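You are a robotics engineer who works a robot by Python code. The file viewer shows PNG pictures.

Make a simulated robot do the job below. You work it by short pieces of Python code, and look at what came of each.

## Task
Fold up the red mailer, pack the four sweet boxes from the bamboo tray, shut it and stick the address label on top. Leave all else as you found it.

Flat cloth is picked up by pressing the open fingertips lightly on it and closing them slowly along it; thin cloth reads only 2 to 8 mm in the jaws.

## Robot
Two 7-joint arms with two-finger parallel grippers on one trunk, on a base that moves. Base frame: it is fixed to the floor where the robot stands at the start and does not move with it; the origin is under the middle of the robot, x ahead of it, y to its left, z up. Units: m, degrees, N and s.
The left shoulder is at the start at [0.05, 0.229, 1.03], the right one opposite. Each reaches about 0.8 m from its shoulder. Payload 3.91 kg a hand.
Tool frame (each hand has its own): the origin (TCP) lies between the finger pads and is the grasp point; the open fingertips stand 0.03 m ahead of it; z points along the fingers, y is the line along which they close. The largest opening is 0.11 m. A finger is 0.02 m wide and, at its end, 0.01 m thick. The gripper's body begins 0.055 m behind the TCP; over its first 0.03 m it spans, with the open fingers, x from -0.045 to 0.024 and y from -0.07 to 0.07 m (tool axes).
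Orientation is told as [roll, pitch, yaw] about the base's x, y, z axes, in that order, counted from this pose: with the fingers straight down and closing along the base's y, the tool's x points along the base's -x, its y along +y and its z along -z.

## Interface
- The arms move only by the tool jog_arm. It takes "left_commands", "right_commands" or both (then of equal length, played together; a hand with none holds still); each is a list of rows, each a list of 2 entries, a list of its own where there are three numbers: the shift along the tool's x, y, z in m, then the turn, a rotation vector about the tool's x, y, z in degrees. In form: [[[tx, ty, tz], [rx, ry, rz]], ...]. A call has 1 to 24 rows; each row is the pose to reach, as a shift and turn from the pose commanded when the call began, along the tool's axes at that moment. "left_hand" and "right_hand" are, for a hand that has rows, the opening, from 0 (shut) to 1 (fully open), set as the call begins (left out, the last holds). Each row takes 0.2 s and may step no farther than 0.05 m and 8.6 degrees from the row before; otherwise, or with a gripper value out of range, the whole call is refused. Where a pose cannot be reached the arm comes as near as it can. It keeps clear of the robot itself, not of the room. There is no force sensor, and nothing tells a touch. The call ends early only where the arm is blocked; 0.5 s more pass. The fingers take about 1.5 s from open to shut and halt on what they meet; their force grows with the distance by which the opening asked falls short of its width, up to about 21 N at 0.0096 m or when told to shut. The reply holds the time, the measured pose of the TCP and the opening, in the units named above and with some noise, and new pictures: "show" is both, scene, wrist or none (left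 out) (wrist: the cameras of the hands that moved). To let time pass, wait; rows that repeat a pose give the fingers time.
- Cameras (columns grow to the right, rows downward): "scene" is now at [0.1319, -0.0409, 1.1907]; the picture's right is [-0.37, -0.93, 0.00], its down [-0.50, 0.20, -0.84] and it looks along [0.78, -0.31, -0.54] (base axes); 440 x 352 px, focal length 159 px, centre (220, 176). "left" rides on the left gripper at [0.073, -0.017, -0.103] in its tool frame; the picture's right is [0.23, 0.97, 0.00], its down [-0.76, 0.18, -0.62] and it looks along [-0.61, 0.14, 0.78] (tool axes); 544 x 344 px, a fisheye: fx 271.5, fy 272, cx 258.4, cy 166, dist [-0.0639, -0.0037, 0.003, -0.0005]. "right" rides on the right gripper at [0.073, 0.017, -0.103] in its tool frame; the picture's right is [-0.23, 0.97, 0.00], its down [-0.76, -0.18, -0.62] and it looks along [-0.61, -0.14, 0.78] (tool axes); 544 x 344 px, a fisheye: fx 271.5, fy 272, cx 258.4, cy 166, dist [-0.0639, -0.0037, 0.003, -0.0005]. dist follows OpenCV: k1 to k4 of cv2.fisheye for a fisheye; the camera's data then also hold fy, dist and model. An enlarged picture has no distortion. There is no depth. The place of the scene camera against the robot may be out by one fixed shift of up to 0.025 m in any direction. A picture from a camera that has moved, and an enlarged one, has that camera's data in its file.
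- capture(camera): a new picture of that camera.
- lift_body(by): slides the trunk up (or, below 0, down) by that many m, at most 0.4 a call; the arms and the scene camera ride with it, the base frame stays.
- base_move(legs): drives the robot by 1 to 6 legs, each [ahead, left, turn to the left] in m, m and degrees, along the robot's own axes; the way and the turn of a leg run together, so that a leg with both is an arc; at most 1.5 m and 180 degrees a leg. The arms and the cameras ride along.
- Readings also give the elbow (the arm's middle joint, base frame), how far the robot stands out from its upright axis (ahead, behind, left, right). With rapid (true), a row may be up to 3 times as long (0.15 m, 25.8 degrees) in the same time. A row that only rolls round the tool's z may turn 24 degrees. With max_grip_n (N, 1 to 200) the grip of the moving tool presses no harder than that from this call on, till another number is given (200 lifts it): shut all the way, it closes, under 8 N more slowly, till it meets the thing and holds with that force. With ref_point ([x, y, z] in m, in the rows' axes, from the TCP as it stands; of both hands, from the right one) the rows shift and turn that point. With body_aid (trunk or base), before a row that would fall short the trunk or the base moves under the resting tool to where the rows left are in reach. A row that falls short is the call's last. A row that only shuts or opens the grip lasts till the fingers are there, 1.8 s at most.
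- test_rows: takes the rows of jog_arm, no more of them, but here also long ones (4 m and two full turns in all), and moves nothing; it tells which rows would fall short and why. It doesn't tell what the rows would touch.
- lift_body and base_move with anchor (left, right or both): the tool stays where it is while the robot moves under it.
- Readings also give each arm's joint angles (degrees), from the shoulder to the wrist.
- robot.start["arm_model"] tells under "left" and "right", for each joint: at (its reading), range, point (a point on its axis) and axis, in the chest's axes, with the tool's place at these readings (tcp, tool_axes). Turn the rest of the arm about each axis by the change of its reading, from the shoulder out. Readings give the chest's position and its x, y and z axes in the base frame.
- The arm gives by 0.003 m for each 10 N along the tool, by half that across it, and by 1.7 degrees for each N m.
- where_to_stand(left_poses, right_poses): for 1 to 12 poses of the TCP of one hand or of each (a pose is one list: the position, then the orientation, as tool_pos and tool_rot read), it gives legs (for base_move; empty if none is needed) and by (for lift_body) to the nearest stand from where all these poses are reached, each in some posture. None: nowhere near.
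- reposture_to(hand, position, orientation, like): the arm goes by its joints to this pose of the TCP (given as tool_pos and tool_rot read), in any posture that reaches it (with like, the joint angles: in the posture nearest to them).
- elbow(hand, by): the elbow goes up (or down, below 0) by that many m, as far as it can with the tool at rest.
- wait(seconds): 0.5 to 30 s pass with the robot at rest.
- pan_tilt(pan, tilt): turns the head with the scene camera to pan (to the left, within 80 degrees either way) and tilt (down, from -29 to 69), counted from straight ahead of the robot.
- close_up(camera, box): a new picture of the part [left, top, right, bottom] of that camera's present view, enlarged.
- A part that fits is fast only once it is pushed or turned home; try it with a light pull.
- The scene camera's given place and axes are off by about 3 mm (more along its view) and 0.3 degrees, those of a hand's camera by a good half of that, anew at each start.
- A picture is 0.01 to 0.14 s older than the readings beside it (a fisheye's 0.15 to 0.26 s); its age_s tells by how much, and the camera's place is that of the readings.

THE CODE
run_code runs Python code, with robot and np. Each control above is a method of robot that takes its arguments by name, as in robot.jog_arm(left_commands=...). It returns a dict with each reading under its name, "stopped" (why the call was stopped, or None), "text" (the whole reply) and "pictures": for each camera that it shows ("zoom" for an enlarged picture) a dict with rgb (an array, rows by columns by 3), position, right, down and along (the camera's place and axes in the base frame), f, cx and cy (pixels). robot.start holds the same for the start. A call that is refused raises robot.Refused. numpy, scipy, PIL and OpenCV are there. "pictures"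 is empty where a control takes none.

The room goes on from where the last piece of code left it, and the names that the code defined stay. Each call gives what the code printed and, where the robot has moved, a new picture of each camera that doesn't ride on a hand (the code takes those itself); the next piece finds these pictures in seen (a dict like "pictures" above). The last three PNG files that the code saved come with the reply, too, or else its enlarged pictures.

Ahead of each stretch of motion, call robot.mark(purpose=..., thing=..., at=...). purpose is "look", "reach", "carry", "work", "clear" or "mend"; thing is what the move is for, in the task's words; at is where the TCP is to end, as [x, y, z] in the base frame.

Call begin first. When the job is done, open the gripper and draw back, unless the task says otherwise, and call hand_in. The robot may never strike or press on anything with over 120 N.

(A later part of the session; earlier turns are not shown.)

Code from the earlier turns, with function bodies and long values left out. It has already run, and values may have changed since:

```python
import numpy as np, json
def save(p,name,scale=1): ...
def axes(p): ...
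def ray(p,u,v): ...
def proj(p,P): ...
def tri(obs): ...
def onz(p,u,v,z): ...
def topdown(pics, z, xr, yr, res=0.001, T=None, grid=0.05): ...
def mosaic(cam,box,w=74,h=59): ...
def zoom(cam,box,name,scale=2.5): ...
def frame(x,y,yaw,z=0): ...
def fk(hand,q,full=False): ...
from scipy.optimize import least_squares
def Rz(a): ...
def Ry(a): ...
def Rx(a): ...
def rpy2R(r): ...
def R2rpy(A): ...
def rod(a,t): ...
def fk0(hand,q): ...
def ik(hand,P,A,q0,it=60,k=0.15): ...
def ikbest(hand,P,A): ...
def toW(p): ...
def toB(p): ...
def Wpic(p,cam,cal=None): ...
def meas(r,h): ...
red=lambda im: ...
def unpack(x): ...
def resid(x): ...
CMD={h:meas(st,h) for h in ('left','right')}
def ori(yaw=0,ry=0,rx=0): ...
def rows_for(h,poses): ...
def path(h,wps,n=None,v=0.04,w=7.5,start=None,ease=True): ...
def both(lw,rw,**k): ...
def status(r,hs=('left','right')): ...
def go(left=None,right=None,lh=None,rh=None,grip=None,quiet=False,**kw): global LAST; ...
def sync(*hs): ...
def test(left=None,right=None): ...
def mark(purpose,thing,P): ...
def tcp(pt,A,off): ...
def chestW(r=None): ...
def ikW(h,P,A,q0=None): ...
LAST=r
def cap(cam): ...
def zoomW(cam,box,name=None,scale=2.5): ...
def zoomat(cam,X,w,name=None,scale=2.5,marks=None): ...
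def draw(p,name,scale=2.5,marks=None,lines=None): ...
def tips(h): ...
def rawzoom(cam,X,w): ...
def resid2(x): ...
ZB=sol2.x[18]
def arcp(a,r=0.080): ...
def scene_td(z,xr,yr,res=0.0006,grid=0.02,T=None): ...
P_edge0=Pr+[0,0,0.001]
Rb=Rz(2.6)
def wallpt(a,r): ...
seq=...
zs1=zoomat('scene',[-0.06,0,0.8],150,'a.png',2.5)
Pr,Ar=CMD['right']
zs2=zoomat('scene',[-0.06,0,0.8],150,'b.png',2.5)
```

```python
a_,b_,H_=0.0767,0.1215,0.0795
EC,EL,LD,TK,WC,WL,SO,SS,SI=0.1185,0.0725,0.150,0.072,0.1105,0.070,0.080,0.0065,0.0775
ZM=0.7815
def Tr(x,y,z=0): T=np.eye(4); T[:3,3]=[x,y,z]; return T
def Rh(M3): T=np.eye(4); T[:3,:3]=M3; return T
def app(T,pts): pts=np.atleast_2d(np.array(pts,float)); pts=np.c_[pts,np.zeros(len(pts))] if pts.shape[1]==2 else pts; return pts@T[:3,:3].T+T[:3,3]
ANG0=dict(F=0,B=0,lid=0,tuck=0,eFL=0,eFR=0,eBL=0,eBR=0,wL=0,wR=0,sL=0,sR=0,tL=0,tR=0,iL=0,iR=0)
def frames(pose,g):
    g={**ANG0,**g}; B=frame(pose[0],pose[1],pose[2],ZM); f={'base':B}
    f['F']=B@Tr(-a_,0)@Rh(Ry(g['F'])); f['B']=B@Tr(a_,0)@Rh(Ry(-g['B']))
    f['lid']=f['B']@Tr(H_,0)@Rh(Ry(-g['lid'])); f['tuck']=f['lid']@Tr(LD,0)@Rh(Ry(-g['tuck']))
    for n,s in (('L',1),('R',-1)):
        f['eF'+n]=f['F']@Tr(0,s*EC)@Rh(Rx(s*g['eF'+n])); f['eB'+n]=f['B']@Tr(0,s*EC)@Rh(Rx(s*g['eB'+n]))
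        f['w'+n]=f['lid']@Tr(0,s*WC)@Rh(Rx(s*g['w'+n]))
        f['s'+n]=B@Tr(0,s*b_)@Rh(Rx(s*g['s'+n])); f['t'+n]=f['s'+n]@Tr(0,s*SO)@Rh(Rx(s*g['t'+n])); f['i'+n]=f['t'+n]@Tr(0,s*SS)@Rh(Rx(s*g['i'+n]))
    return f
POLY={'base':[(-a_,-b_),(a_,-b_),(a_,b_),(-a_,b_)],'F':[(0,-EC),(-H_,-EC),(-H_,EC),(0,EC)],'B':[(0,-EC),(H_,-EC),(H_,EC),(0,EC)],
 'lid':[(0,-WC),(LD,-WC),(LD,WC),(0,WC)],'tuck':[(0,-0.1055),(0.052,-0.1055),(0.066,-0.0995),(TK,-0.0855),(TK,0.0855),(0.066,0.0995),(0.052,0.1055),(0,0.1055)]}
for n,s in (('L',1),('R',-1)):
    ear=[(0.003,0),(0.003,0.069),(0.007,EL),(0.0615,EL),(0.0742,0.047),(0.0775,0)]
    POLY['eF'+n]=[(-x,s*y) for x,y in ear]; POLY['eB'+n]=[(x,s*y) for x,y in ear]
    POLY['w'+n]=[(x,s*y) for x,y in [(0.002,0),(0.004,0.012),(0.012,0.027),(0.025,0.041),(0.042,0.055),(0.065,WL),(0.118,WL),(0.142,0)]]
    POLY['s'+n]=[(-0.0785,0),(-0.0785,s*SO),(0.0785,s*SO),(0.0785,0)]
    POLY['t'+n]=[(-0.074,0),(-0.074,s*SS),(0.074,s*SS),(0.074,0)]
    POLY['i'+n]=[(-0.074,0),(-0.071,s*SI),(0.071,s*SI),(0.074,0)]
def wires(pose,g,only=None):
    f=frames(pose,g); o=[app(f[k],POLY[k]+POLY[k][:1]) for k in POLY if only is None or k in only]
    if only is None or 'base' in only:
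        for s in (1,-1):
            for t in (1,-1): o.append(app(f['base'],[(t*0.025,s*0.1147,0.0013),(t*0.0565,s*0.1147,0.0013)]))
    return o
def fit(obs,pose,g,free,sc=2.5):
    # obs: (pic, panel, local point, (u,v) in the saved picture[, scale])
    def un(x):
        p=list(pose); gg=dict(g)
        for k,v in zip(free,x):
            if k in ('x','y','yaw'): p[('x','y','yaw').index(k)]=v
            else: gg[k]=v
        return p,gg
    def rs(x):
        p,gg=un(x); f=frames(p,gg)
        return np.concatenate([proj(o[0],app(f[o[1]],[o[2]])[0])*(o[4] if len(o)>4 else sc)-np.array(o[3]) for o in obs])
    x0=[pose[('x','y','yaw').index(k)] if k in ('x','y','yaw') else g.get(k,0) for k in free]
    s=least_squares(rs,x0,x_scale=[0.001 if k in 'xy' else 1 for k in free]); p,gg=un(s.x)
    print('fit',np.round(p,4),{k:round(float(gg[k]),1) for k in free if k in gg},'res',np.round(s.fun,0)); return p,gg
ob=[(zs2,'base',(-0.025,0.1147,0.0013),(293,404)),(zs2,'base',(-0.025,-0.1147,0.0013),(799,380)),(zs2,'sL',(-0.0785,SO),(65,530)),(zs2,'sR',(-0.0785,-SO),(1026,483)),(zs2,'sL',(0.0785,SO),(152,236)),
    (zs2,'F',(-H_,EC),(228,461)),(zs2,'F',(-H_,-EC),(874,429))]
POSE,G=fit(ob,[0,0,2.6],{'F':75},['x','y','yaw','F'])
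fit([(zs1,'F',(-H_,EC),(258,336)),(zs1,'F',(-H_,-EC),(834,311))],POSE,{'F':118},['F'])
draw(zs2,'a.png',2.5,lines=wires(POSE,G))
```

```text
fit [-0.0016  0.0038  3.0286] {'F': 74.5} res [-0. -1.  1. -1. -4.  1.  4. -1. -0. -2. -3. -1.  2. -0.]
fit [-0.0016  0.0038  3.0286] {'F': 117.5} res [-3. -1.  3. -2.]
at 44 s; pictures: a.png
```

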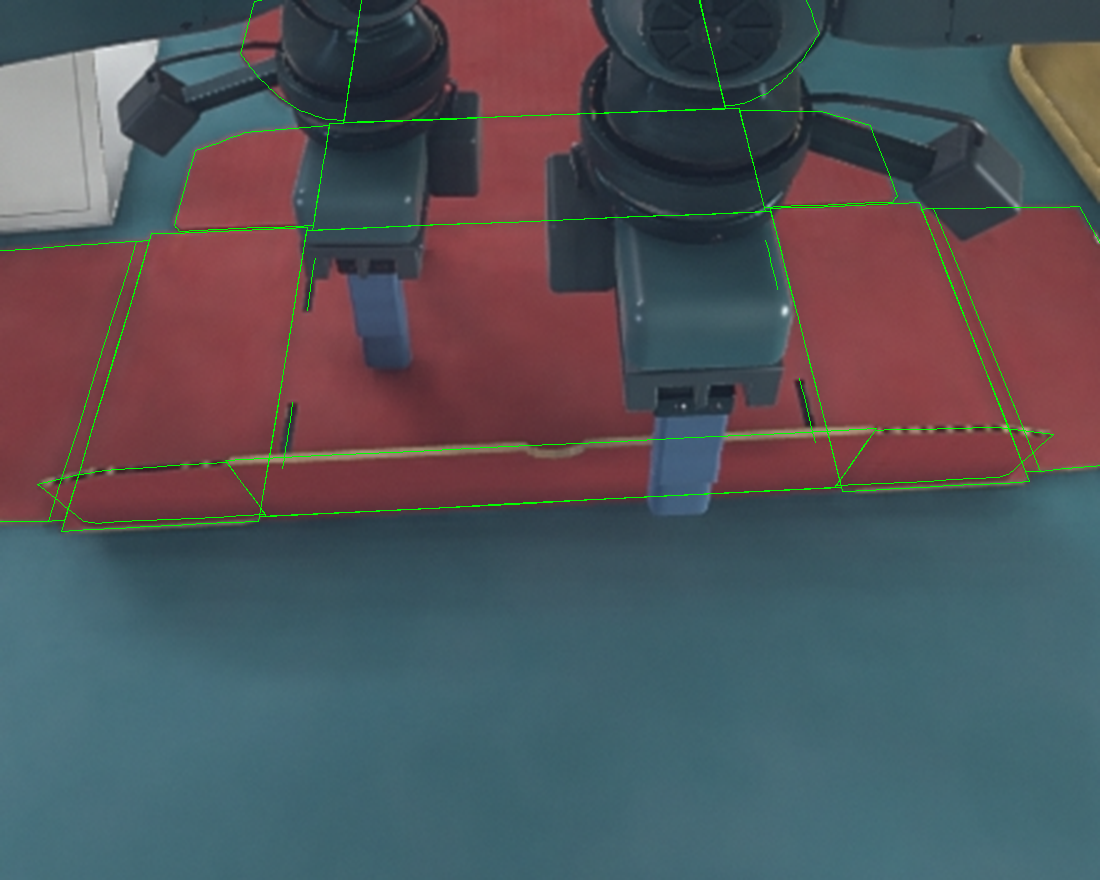

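```python
Pr,Ar=CMD['right']
mark('work','red mailer front wall',P_edge0+Rb@wallpt(138,0.066))
seq=[(P_edge0+Rb@(wallpt(a,r)+[0,-0.02,0]),Ar) for a,r in ((78,0.066),(95,0.066),(112,0.066),(126,0.066),(135,0.066),(138,0.066))]
go(right=seq)
zs1=zoomat('scene',[-0.06,0,0.8],150,'a.png',2.5); zl1=cap('left'); save(zl1,'c.png',2)
Pr,Ar=CMD['right']
mark('clear','red mailer front wall',Pr+[-0.05,-0.02,0.055])
go(right=path('right',[(Pr+[-0.035,-0.005,0.03],Ar),(Pr+[-0.05,-0.02,0.055],Ar)],n=4))
zs2=zoomat('scene',[-0.06,0,0.8],150,'b.png',2.5)
```

```text
right: P=[ 0.0074 -0.0405  0.8595] err_mm=[-0.7 -1.   1.1] rot_err=[-0.1  0.6  0.3] gap=0.071 q=[86.7, 17.9, -97.0, 85.8, 86.1, -81.2, -24.5]
right: P=[-0.0413 -0.0598  0.9127] err_mm=[ 0.6 -0.3 -0.7] rot_err=[ 0.  -0.1  0.2] gap=0.0695 q=[91.8, 25.4, -94.5, 102.1, 88.7, -85.4, -16.0]
at 47 s; pictures: scene, a.png, c.png, b.png
```

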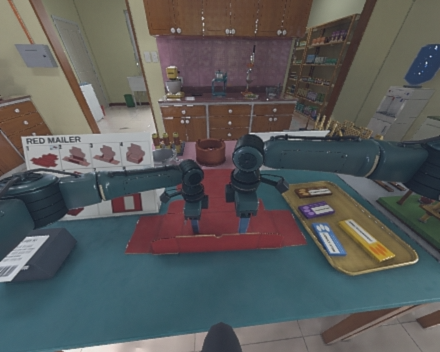

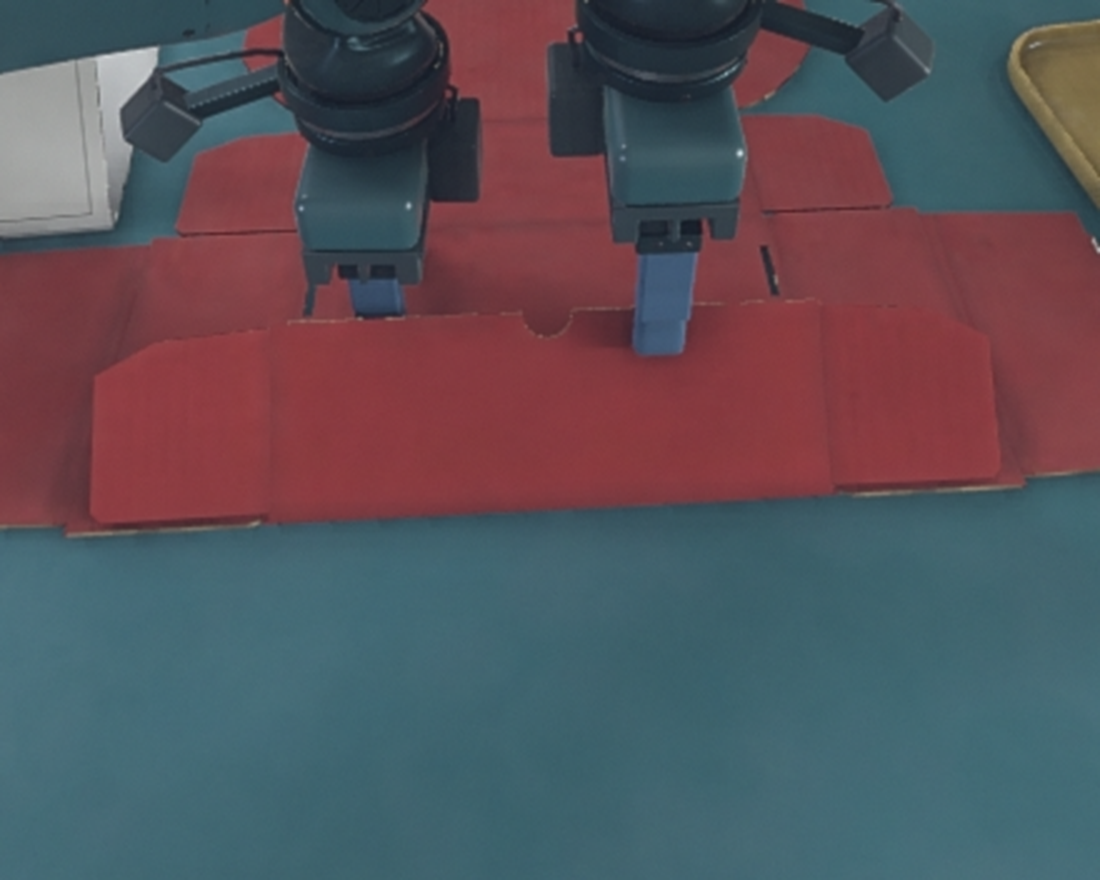

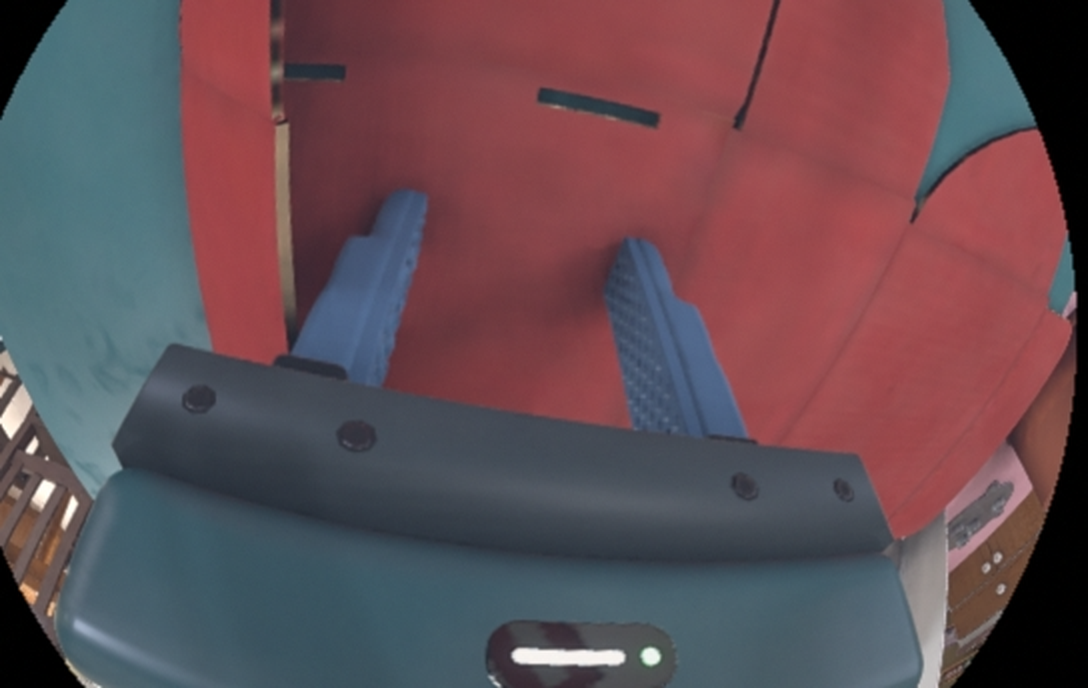

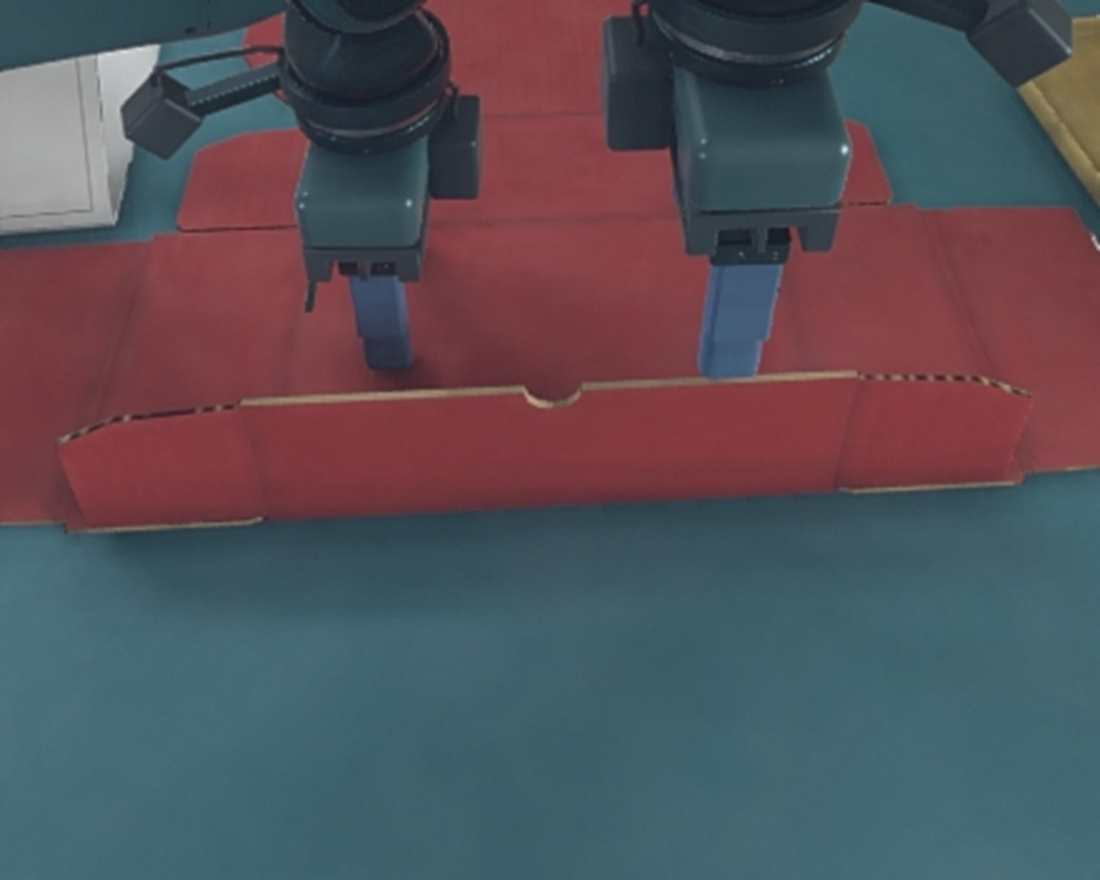

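```python
ob=[(zs2,'sL',(-0.0785,SO),(67,532)),(zs2,'sR',(-0.0785,-SO),(1024,483)),(zs2,'sL',(0.0785,SO),(153,237)),(zs2,'sR',(0.0785,-SO),(917,205)),
    (zs2,'F',(-H_,EC),(241,403)),(zs2,'F',(-H_,-EC),(858,374))]
POSE,G=fit(ob,POSE,{'F':90},['x','y','yaw','F'])
fit([(zs1,'F',(-H_,EC),(269,323)),(zs1,'F',(-H_,-EC),(819,299)),(zl1,'F',(-H_,EC),(281,122),2)],POSE,{'F':138},['F'])
```

```text
fit [-0.002   0.0038  3.0836] {'F': 91.1} res [-2.  1.  3. -0.  1. -2.  0. -2. -3. -0.  1. -1.]
fit [-0.002   0.0038  3.0836] {'F': 135.1} res [-0. -0.  1. -1.  1.  6.]
at 47 s; pictures: none, as the robot has not moved
```

```python
def MF(pose=None):
    p=pose if pose is not None else POSE
    return frame(p[0],p[1],p[2],0)
def mp(pt,pose=None): return app(MF(pose),[pt])[0]
ZTOP=0.7832; ZTAB=0.7802
Pl,Al=CMD['left']
AH=Rz(POSE[2])@ori(0,ry=-8); holdpt=np.array([-0.043,0.02,ZTOP])
PH=tcp(mp(holdpt),AH,[0.01,0,0.03])
lw=[(Pl+[0,0,0.03],Al),((Pl+PH)/2+[0,0,0.035],ori(-45,ry=-3)),(PH+[0,0,0.015],AH),(PH+[0,0,-0.004],AH)]
POSE_T=[-0.087,0.004,0.0]
AR=ori(0,rx=2.2); g=0.10
PRw=tcp(mp([0.240,-0.1805-0.008,ZTAB+0.03],POSE_T),AR,[0,-g/2,0.03])
Pr,Ar=CMD['right']
rw=[(Pr+[0.04,-0.10,0.02],ori(60)),(PRw+[-0.04,-0.03,0.06],ori(15,rx=2)),(PRw+[0,0,0.02],AR)]
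l,r_=both(lw,rw)
test(l,r_)
AH2=ori(0,ry=-8); PH2=tcp(mp(holdpt,POSE_T),AH2,[0.01,0,0.03])
print(ikW('left',PH2,AH2,LAST['left_joint angles']),ikW('right',PRw-[0,0,0.03],AR,LAST['right_joint angles']))
```

```text
TEST 15 every row is in reach
(array([ 76.1249,  21.6519, -98.3428, 115.4195,  64.5476, -84.4911,
        96.5593]), np.float64(1.2749322245886035e-16), np.float64(28.58051692814523)) (array([ 76.7313,   7.0493, -82.1257,  32.1252,  79.7717, -81.2889,
        24.67  ]), np.float64(1.8928500103008217e-16), np.float64(30.049268699349085))
at 47 s; pictures: scene
```

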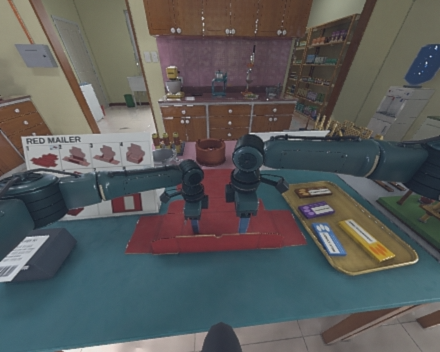

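```python
mark('reach','red mailer',PH)
go(l,r_,lh=1.0,rh=g/0.11,grip=200)
mark('work','red mailer',PH2)
go(left=path('left',[(PH2+[0,0,-0.004],AH2)],n=7))
scene_td(ZB,(-0.2,0.32),(-0.36,0.36),res=0.00065).save('a.png')
rr=cap('right'); draw(rr,'b.png',2,lines=wires(POSE_T,G))
```

```text
left: P=[-0.0392  0.0222  0.8129] err_mm=[1.1 0.4 2.6] rot_err=[-0.   0.2 -0. ] gap=0.1096 q=[71.7, 19.4, -89.2, 97.9, 64.5, -86.1, 82.3]
right: P=[ 0.152  -0.1361  0.8606] err_mm=[-1.  -0.4 -1.5] rot_err=[0.1 0.  0.1] gap=0.0995 q=[84.3, 10.1, -92.5, 38.1, 91.4, -82.3, 27.8]
left: P=[-0.1214  0.0233  0.8136] err_mm=[ 2.9 -0.7  3.3] rot_err=[ 0.  -0.3  0.2] gap=0.1096 q=[69.7, 22.2, -92.1, 115.1, 60.7, -89.7, 93.7]
at 52 s; pictures: scene, a.png, b.png
```

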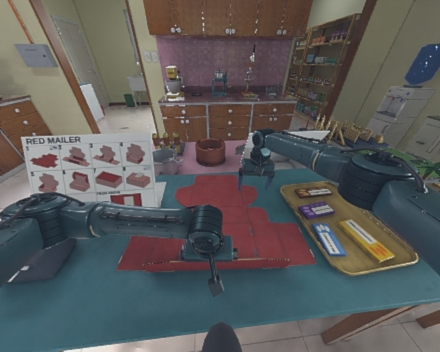

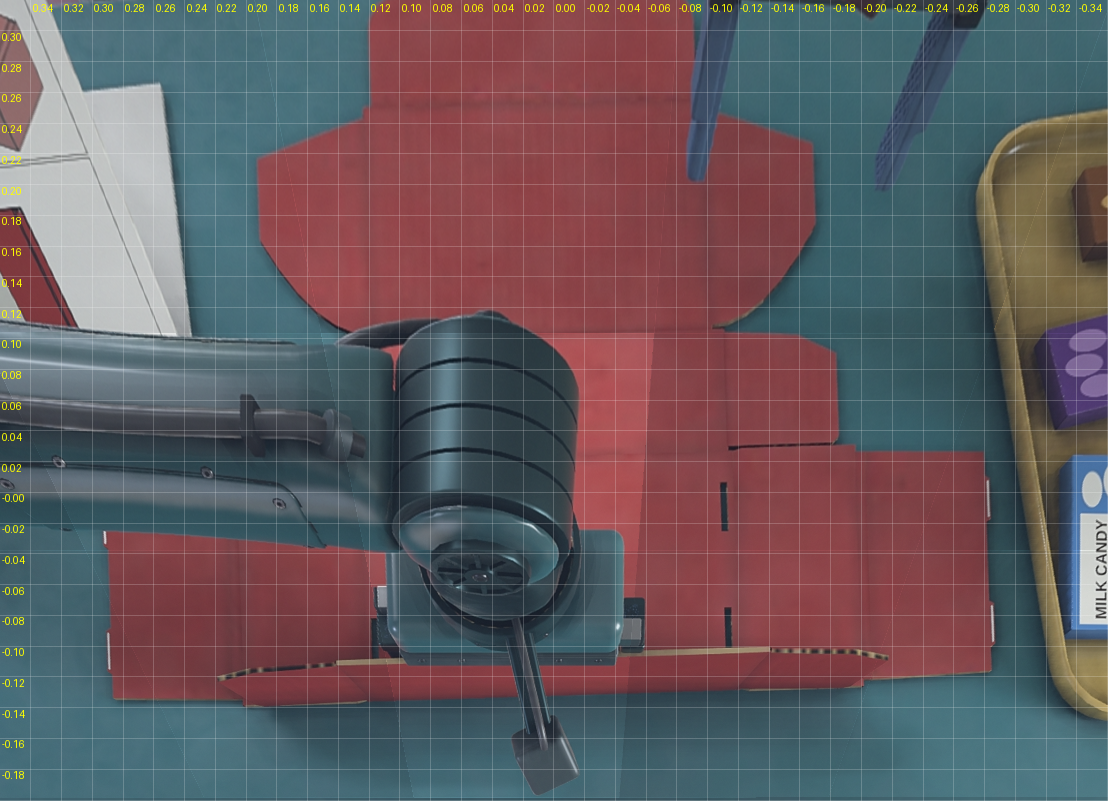

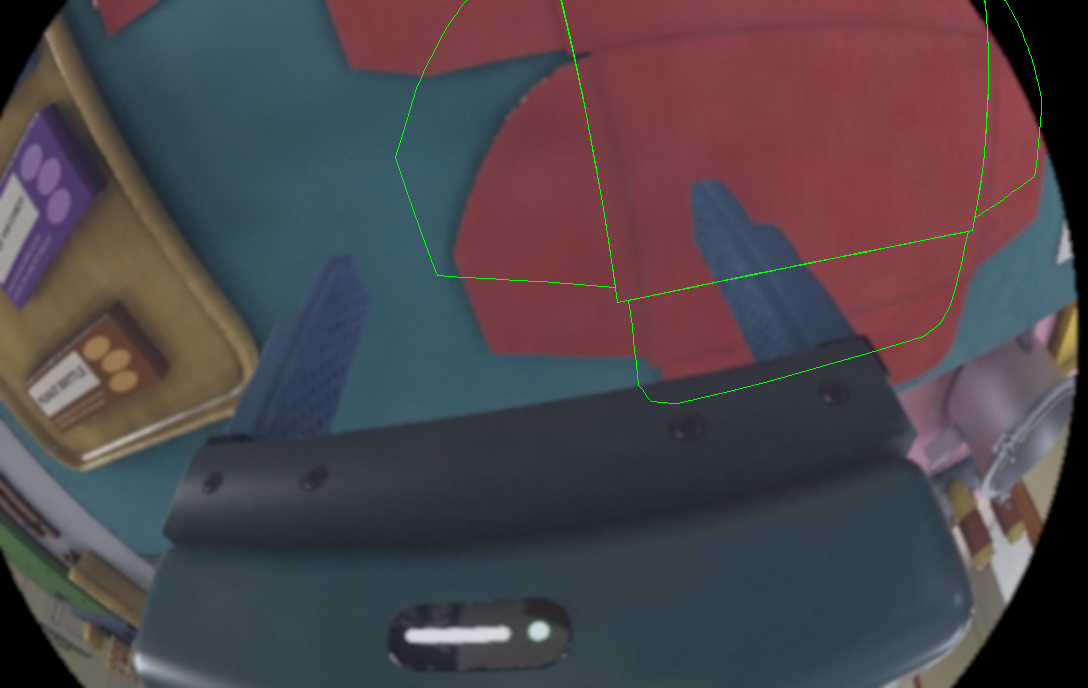

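```python
Pl,Al=CMD['left']
mark('work','red mailer',Pl+[-0.036,0,0])
go(left=path('left',[(Pl+[-0.008,0,0.0035],Al),(Pl+[-0.037,0,0.0035],Al)],n=4))
Pl,Al=CMD['left']
mark('reach','red mailer',Pl+[0.03,0,0])
go(left=[(Pl+[0.008,0,0.008],Al),(Pl+[0.026,0,0.008],Al),(Pl+[0.031,0,0.0],Al),(Pl+[0.031,0,-0.012],Al)])
zs=zoomat('scene',[-0.07,0,0.8],215,'a.png',2.5)
rr=cap('right'); zr=zoomW('right',[130,0,330,200]); draw(zr,'b.png',2,lines=wires(POSE_T,G))
```

```text
left: P=[-0.1605  0.0268  0.8133] err_mm=[ 0.8  2.8 -0.5] rot_err=[-0.1  0.2 -0.1] gap=0.1097 q=[69.3, 22.0, -94.0, 121.9, 59.8, -91.7, 100.4]
left: P=[-0.1296  0.0246  0.8133] err_mm=[ 0.7  0.6 11.5] rot_err=[ 0.   0.  -0.2] gap=0.1098 q=[69.8, 22.2, -92.4, 116.2, 61.1, -90.0, 94.6]
at 54 s; pictures: scene, a.png, b.png
```

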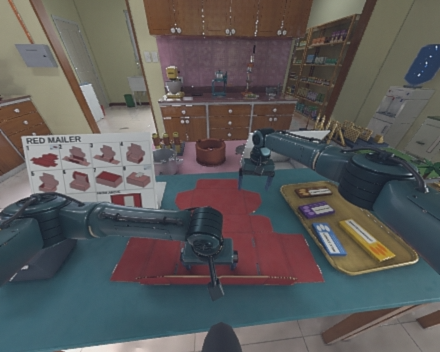

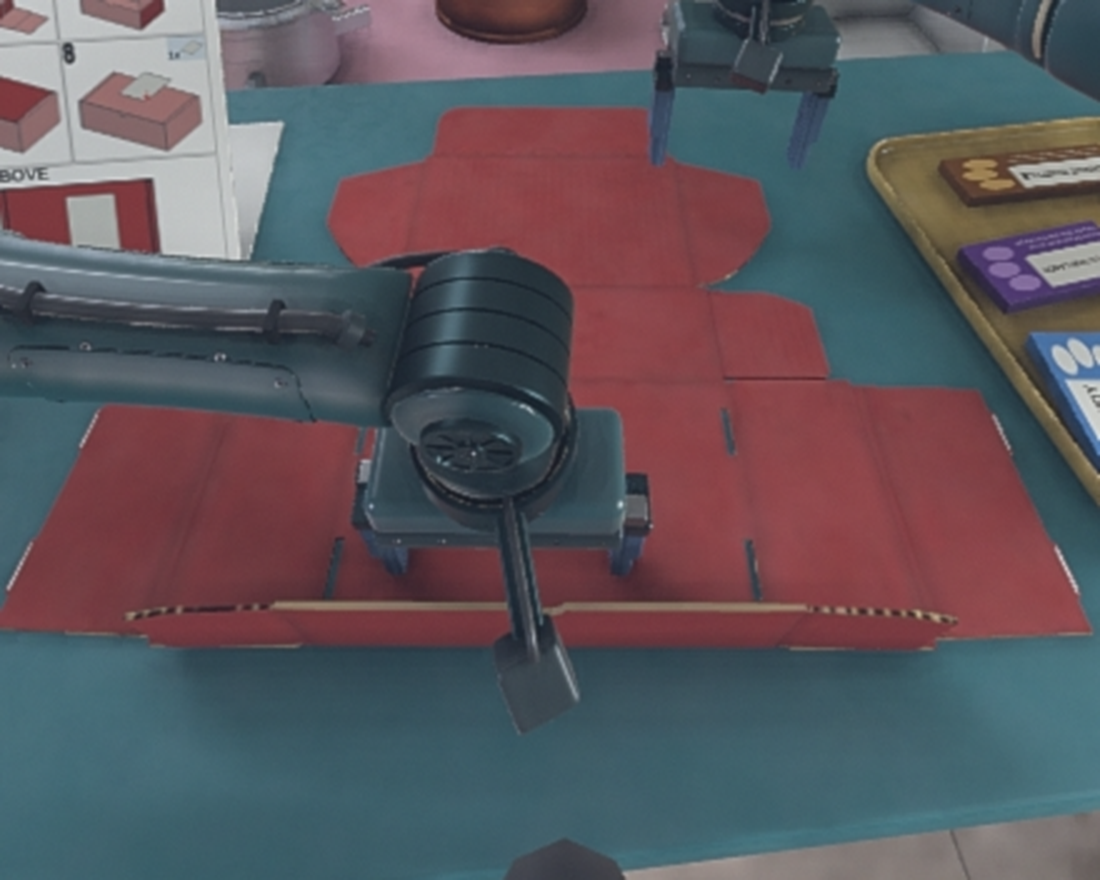

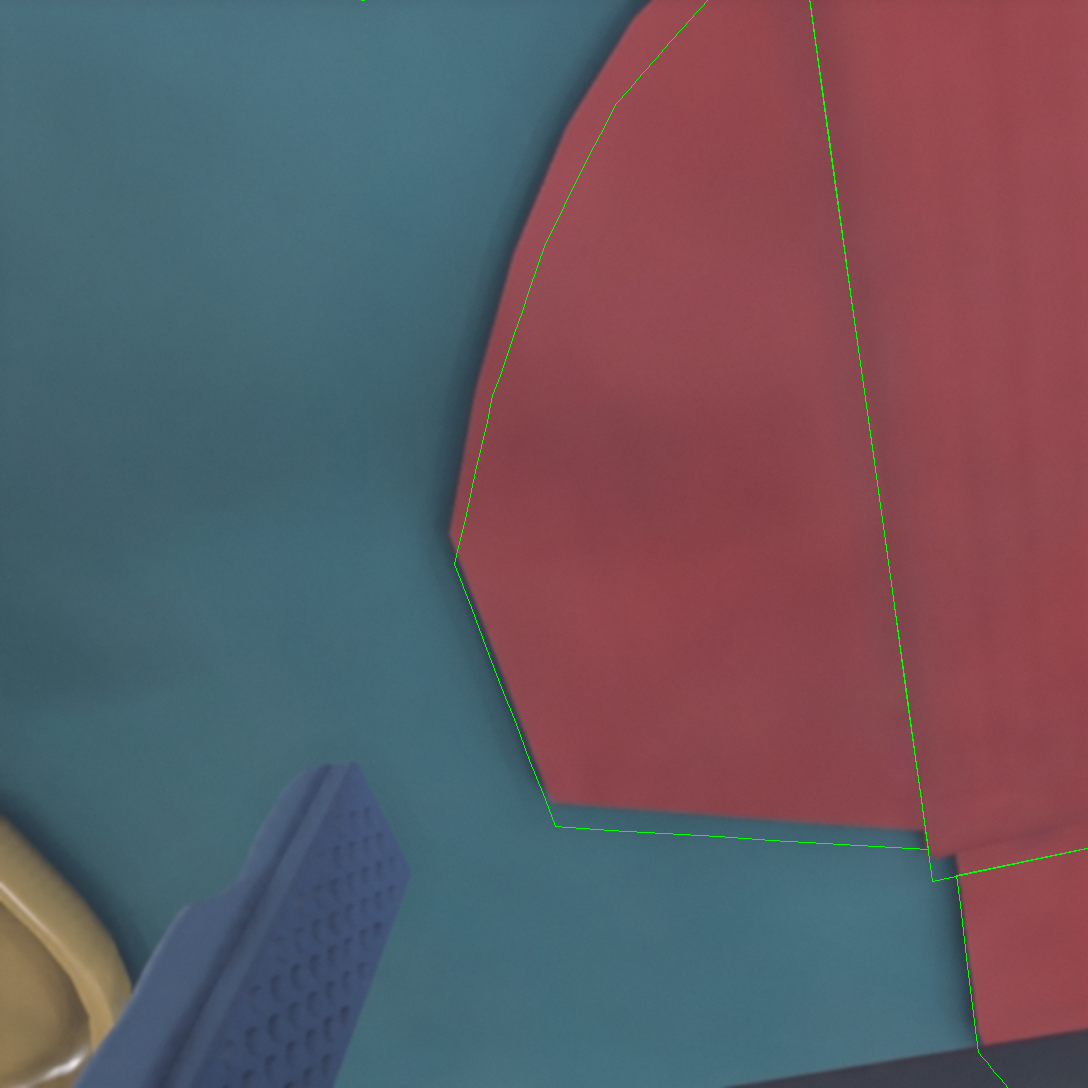

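```python
ob=[(zs,'sL',(-0.0785,SO),(150,646)),(zs,'sR',(-0.0785,-SO),(934,649)),(zs,'sR',(0.0785,-SO),(849,381)),(zs,'iR',(-0.071,-SI),(1091,632)),(zs,'iR',(0.071,-SI),(979,391)),
    (zs,'F',(-H_,EC),(273,605)),(zs,'F',(-H_,-EC),(807,608)),(zs,'wR',(0.118,-WL),(760,181)),(zs,'wL',(0.118,WL),(338,179))]
POSE,G=fit(ob,POSE_T,G,['x','y','yaw','F'])
e1=onz(zr,449/2,535/2,ZTOP-0.0005); e2=onz(zr,551/2,802/2,ZTOP-0.0005); c2=onz(zr,931/2,857/2,ZTOP-0.0005)
print(e1,e2,c2,app(frames(POSE,G)['wR'],[(0.065,-WL),(0.118,-WL),(LD,0)]))
print(CMD['right'][0],meas(LAST,'right')[0])
```

```text
fit [-0.0918  0.0037 -0.1395] {'F': 79.6} res [-3. -1.  3. -1. -0. -2.  3.  0.  1. -2. -3.  0. -0. -1. -1. -0.  2.  1.]
[ 0.129  -0.1753  0.7827] [ 0.181  -0.1753  0.7827] [ 0.2123 -0.1063  0.7827] [[ 0.129  -0.1773  0.7815]
 [ 0.182  -0.1774  0.7815]
 [ 0.2141 -0.1075  0.7815]]
[ 0.153  -0.1357  0.8621] [ 0.1528 -0.1359  0.8611]
at 54 s; pictures: none, as the robot has not moved
```

```python
AR=ori(0,rx=2.2); g=0.10
pad=np.array([0.143,-0.1753-0.003,0.7790])
PR=tcp(pad,AR,[0,-g/2,0.03])
mark('reach','red mailer lid flap',PR)
go(right=path('right',[(PR+[0,-0.002,0.015],AR),(PR,AR)],n=5))
tp=tips('right'); print(np.array(tp)[[4,5,0]])
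zoomat('right',tp[4],100,'a.png',2,tp)
```

```text
right: P=[ 0.1434 -0.1305  0.8111] err_mm=[ 0.4 -1.   0.2] rot_err=[-0.3 -0.3  0.1] gap=0.0997 q=[79.6, 9.5, -94.1, 38.5, 89.8, -77.4, 29.0]
[[ 0.1336 -0.1794  0.7794]
 [ 0.1336 -0.1894  0.7791]
 [ 0.1335 -0.0797  0.7827]]
at 55 s; pictures: scene, a.png
```

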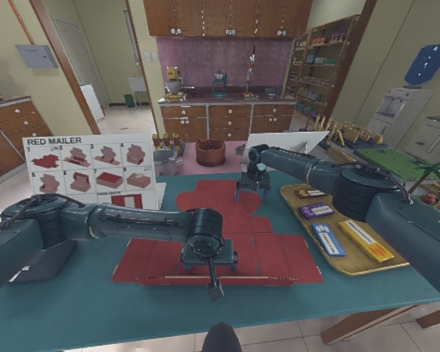

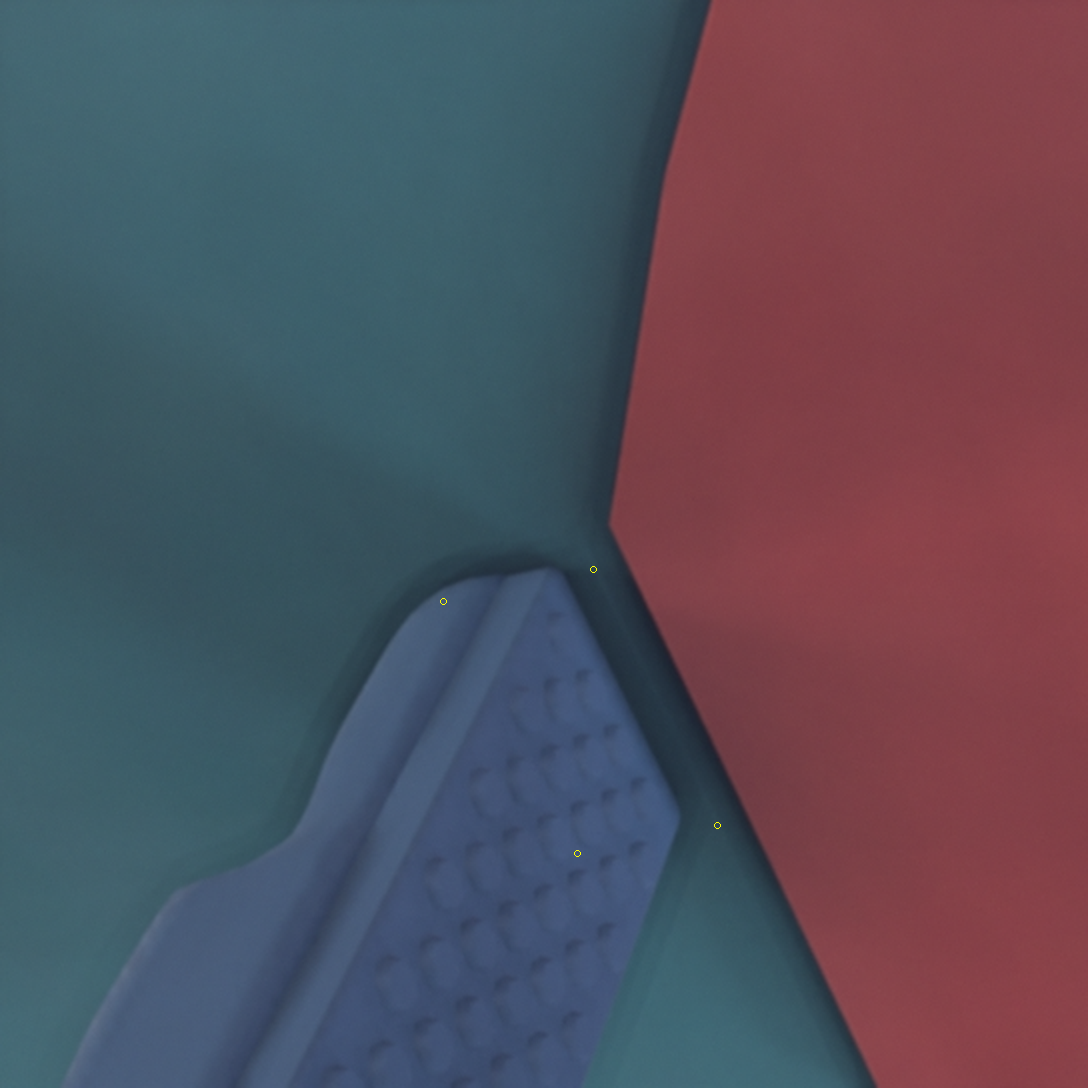

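```python
Pr,Ar=CMD['right']
mark('work','red mailer lid flap',Pr+[0,0,0.06])
go(right=[(Pr+[0,0,0.0003],Ar)],rh=0.080/0.11,grip=3.5)
tp=tips('right'); print(np.array(tp)[[4,5,0]],LAST['time_s'])
zoomat('right',tp[4],100,'a.png',2,tp)
```

```text
right: P=[ 0.1439 -0.1336  0.8124] err_mm=[ 0.9 -4.1  1.2] rot_err=[-0.5  0.  -0.1] gap=0.085 q=[79.6, 9.6, -94.0, 38.4, 89.7, -77.5, 29.1]
[[ 0.1338 -0.1751  0.7812]
 [ 0.1337 -0.1851  0.7809]
 [ 0.134  -0.0902  0.7837]] 60.5
at 61 s; pictures: scene, a.png
```

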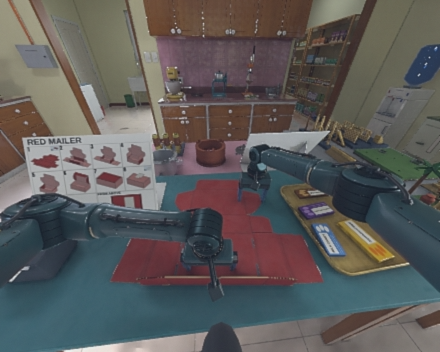

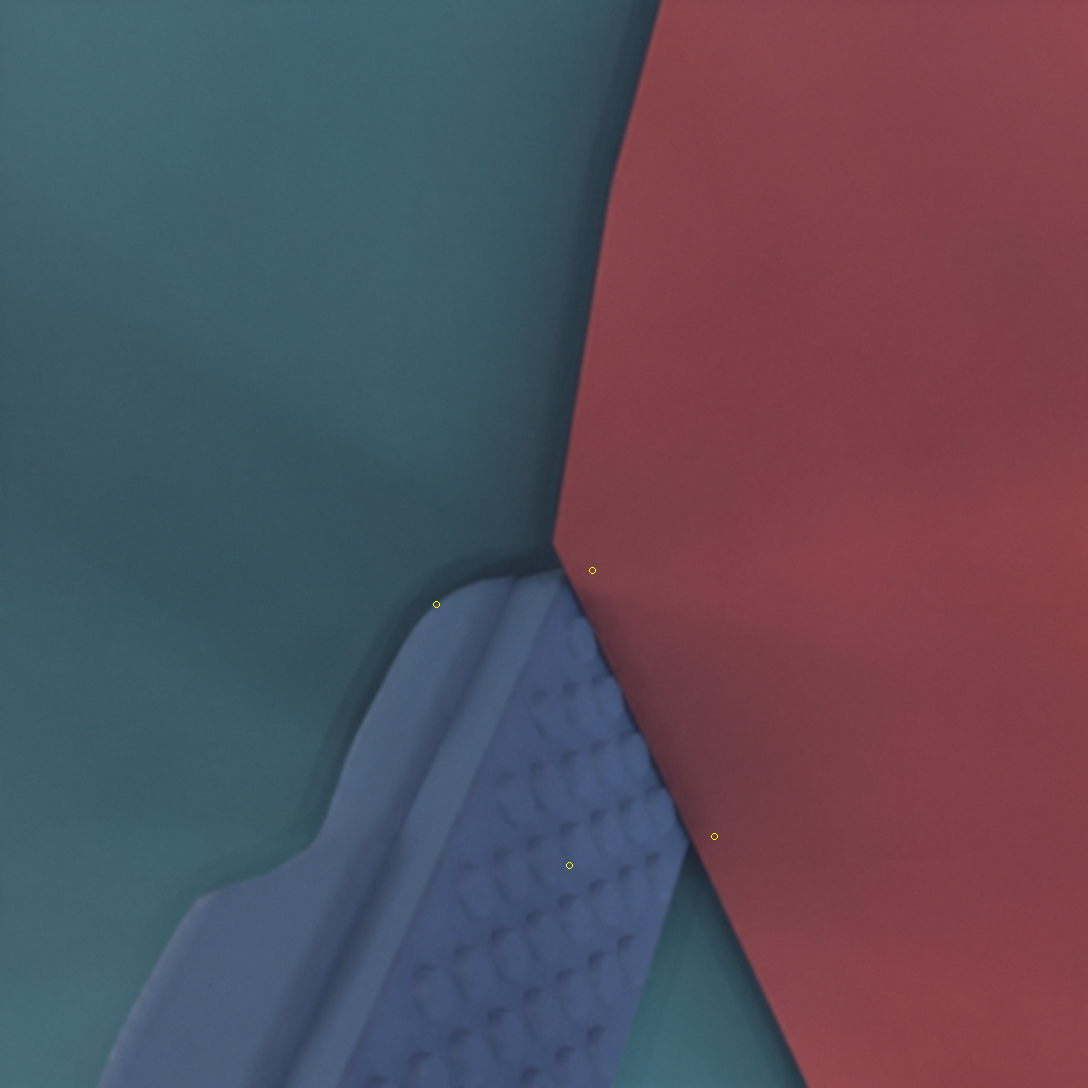

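```python
Pr,Ar=CMD['right']; off=[0,-0.0425,0.03]
pad0=Pr+Ar@off+[0,0,0.0008]
def wingarc(a,r=0.070): a=np.radians(a); return np.array([0,r*(1-np.cos(a))-0.0013*np.sin(a),r*np.sin(a)])
seq=[]
for a,t in ((3,2.2),(10,3),(17,8),(23,15),(28,22),(31,28),(32,31)):
    A=ori(0,rx=t); seq.append((tcp(pad0+wingarc(a),A,off),A))
test(right=seq); go(right=seq)
tp=tips('right'); print(np.array(tp)[[4,5,0]],LAST['time_s'])
zoomat('right',tp[4],200,'a.png',2,tp)
zs=zoomat('scene',[0.13,-0.1,0.8],110,'b.png',2.5)
```

```text
TEST 7 every row is in reach
right: P=[ 0.1433 -0.1407  0.8633] err_mm=[ 0.3 -0.8 -1.8] rot_err=[-0.  -0.4 -0. ] gap=0.0808 q=[76.3, 23.0, -78.7, 46.3, 106.3, -74.5, 17.3]
[[ 0.1336 -0.1599  0.8167]
 [ 0.1336 -0.1685  0.8116]
 [ 0.1334 -0.0906  0.8583]] 62.5
at 63 s; pictures: scene, a.png, b.png
```

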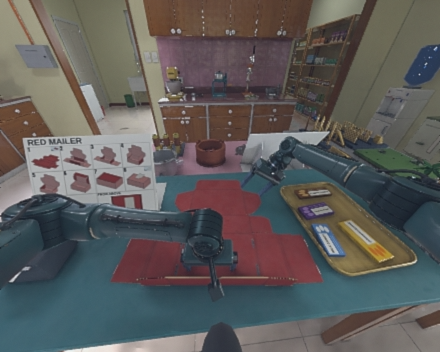

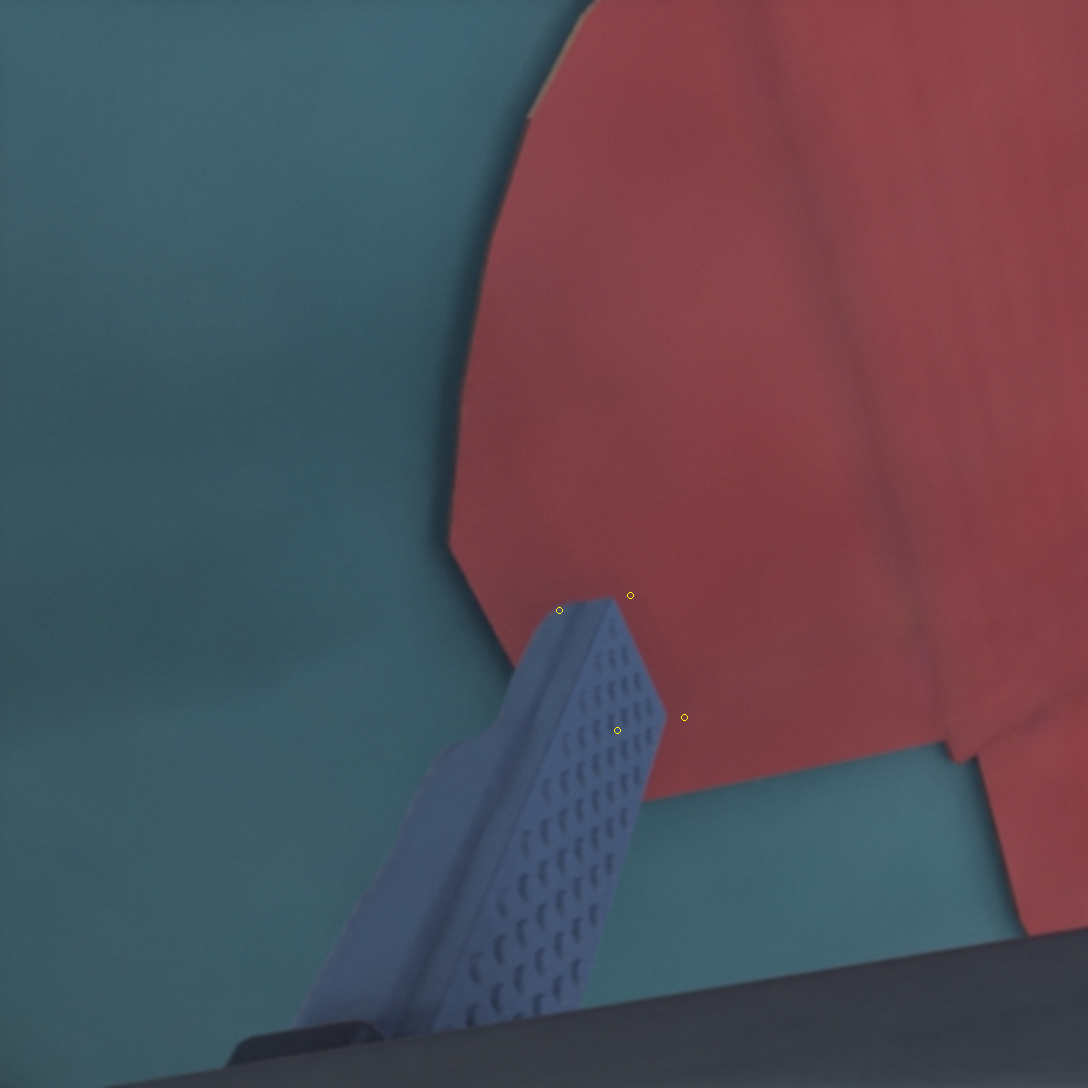

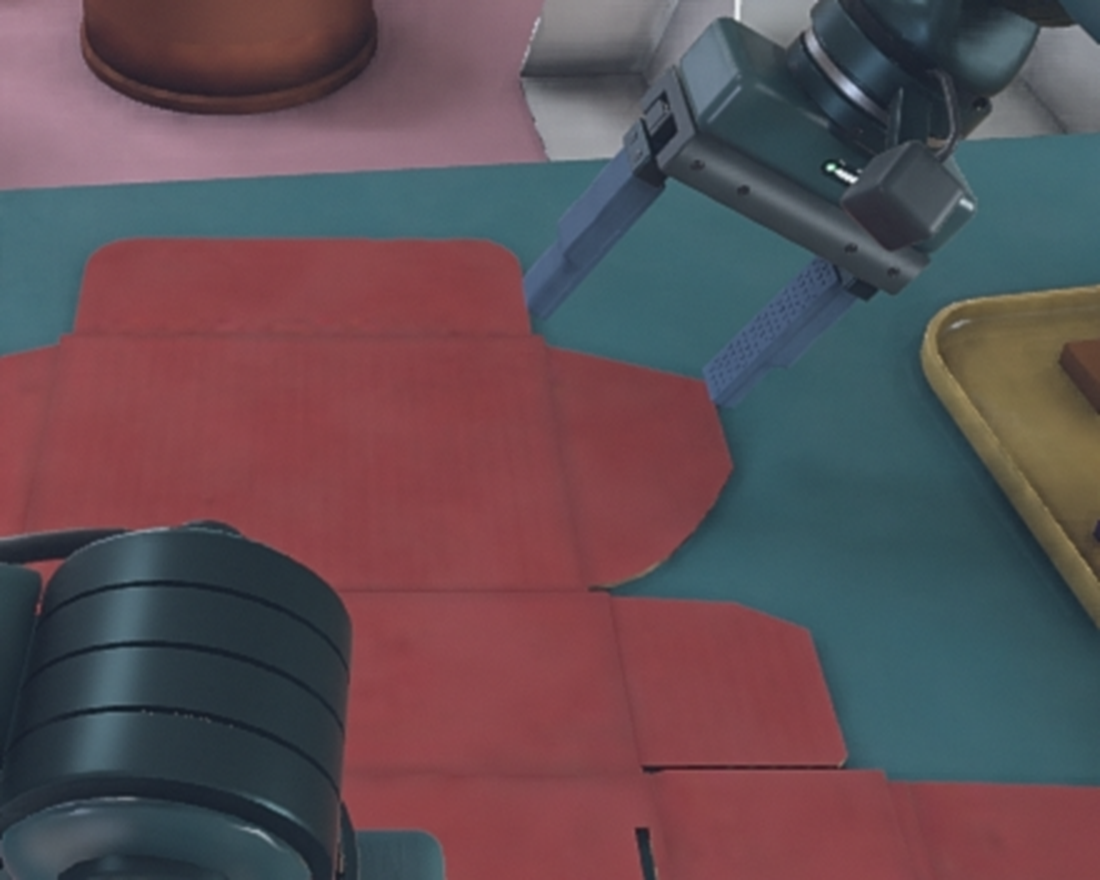

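```python
AR=ori(0,rx=2.2); g=0.10
pad=np.array([0.146,-0.1785,0.7755])
PR=tcp(pad,AR,[0,-g/2,0.03])
mark('mend','red mailer lid flap',PR)
go(right=path('right',[(PR+[0,-0.002,0.02],ori(0,rx=6)),(PR+[0,0,0.008],AR),(PR,AR)],n=7),rh=g/0.11,grip=200)
tp=tips('right'); print(np.array(tp)[[4,5,0]])
zq=zoomat('right',tp[4],100,'a.png',2,tp)
```

```text
right: P=[ 0.1468 -0.1296  0.8119] err_mm=[0.8 0.1 4.5] rot_err=[-0.6 -0.3 -0. ] gap=0.0995 q=[78.8, 7.9, -92.4, 35.4, 88.1, -77.9, 27.8]
[[ 0.1369 -0.1785  0.7805]
 [ 0.1369 -0.1885  0.7802]
 [ 0.137  -0.079   0.7832]]
at 64 s; pictures: scene, a.png
```

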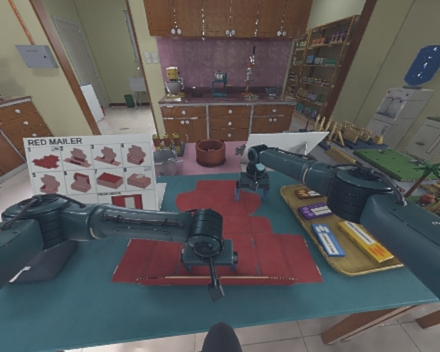

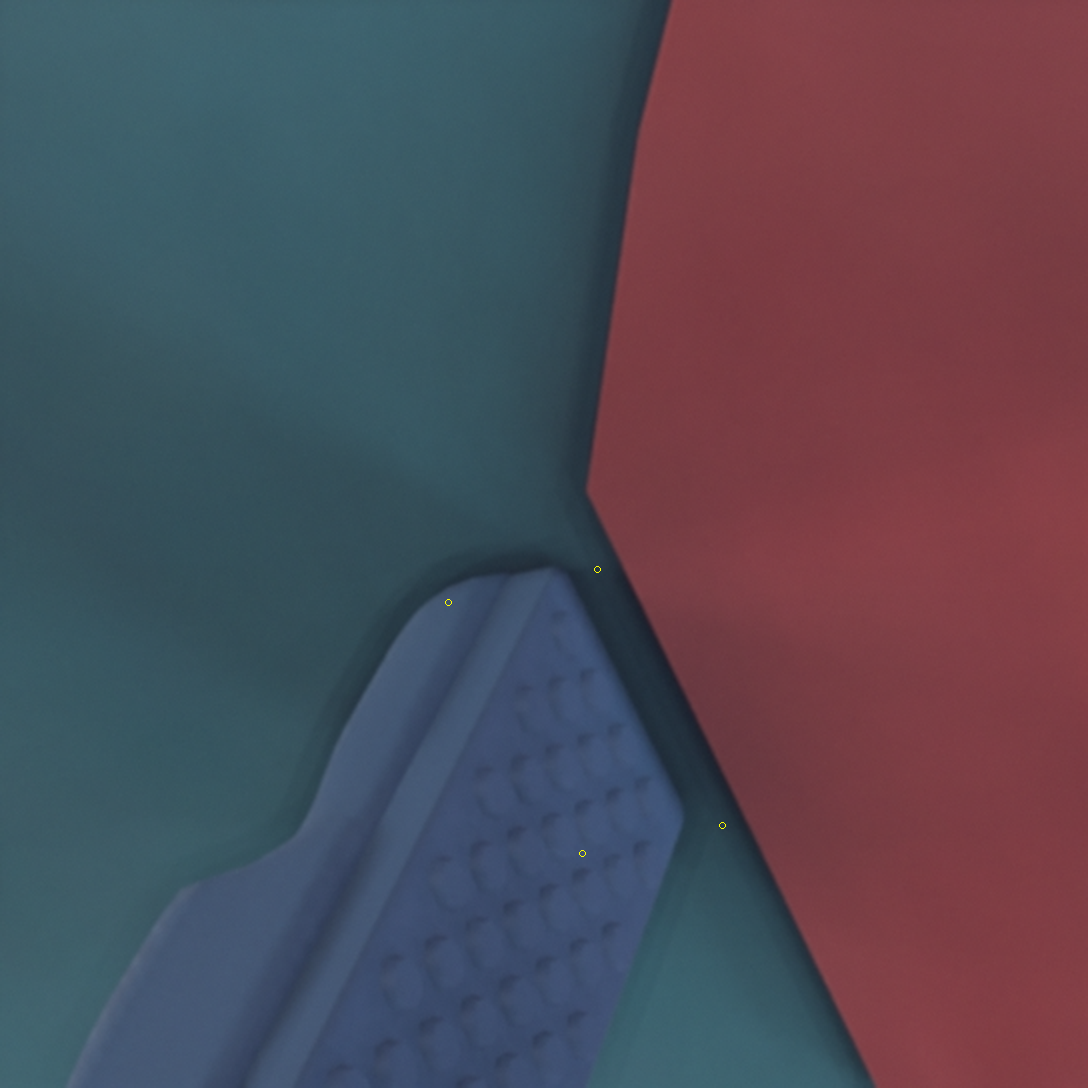

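```python
Pr,Ar=CMD['right']
mark('work','red mailer lid flap',Pr+[0,0,0.06])
A=ori(0,rx=2.6); padc=Pr+Ar@[0,-0.05,0.03]+[0,0.002,0.0025]
go(right=[(tcp(padc,A,[0,-0.05,0.03]),A)],rh=0.074/0.11,grip=4.5)
tp=tips('right'); print(np.array(tp)[[4,5,0]],LAST['time_s'])
zoomW('right',[130,90,230,190],'a.png',2)
Pr,Ar=CMD['right']; P_edge0=Pr+[0,0,0.002]
go(right=[(P_edge0+wingarc(a),Ar) for a in (1,5,9)])
tp=tips('right'); print(np.array(tp)[[4,5,0]],LAST['time_s'])
zoomW('right',[130,90,230,190],'b.png',2)
zs=zoomat('scene',[0.13,-0.13,0.8],74,'c.png',2.5)
```

```text
right: P=[ 0.1471 -0.1315  0.8109] err_mm=[ 1.1 -3.6  0.7] rot_err=[-0.8 -0.2 -0.2] gap=0.0858 q=[78.8, 8.4, -92.0, 35.8, 88.0, -77.9, 27.9]
[[ 0.1371 -0.1734  0.7795]
 [ 0.137  -0.1834  0.7792]
 [ 0.1374 -0.0876  0.7822]] 65.8
right: P=[ 0.1469 -0.1319  0.8217] err_mm=[ 0.9 -4.7 -1.5] rot_err=[-0.6  0.  -0.2] gap=0.0835 q=[79.6, 8.9, -91.4, 36.6, 88.1, -79.1, 28.1]
[[ 0.1367 -0.1726  0.7903]
 [ 0.1366 -0.1826  0.7899]
 [ 0.137  -0.0891  0.7932]] 67.3
at 68 s; pictures: scene, a.png, b.png, c.png
```

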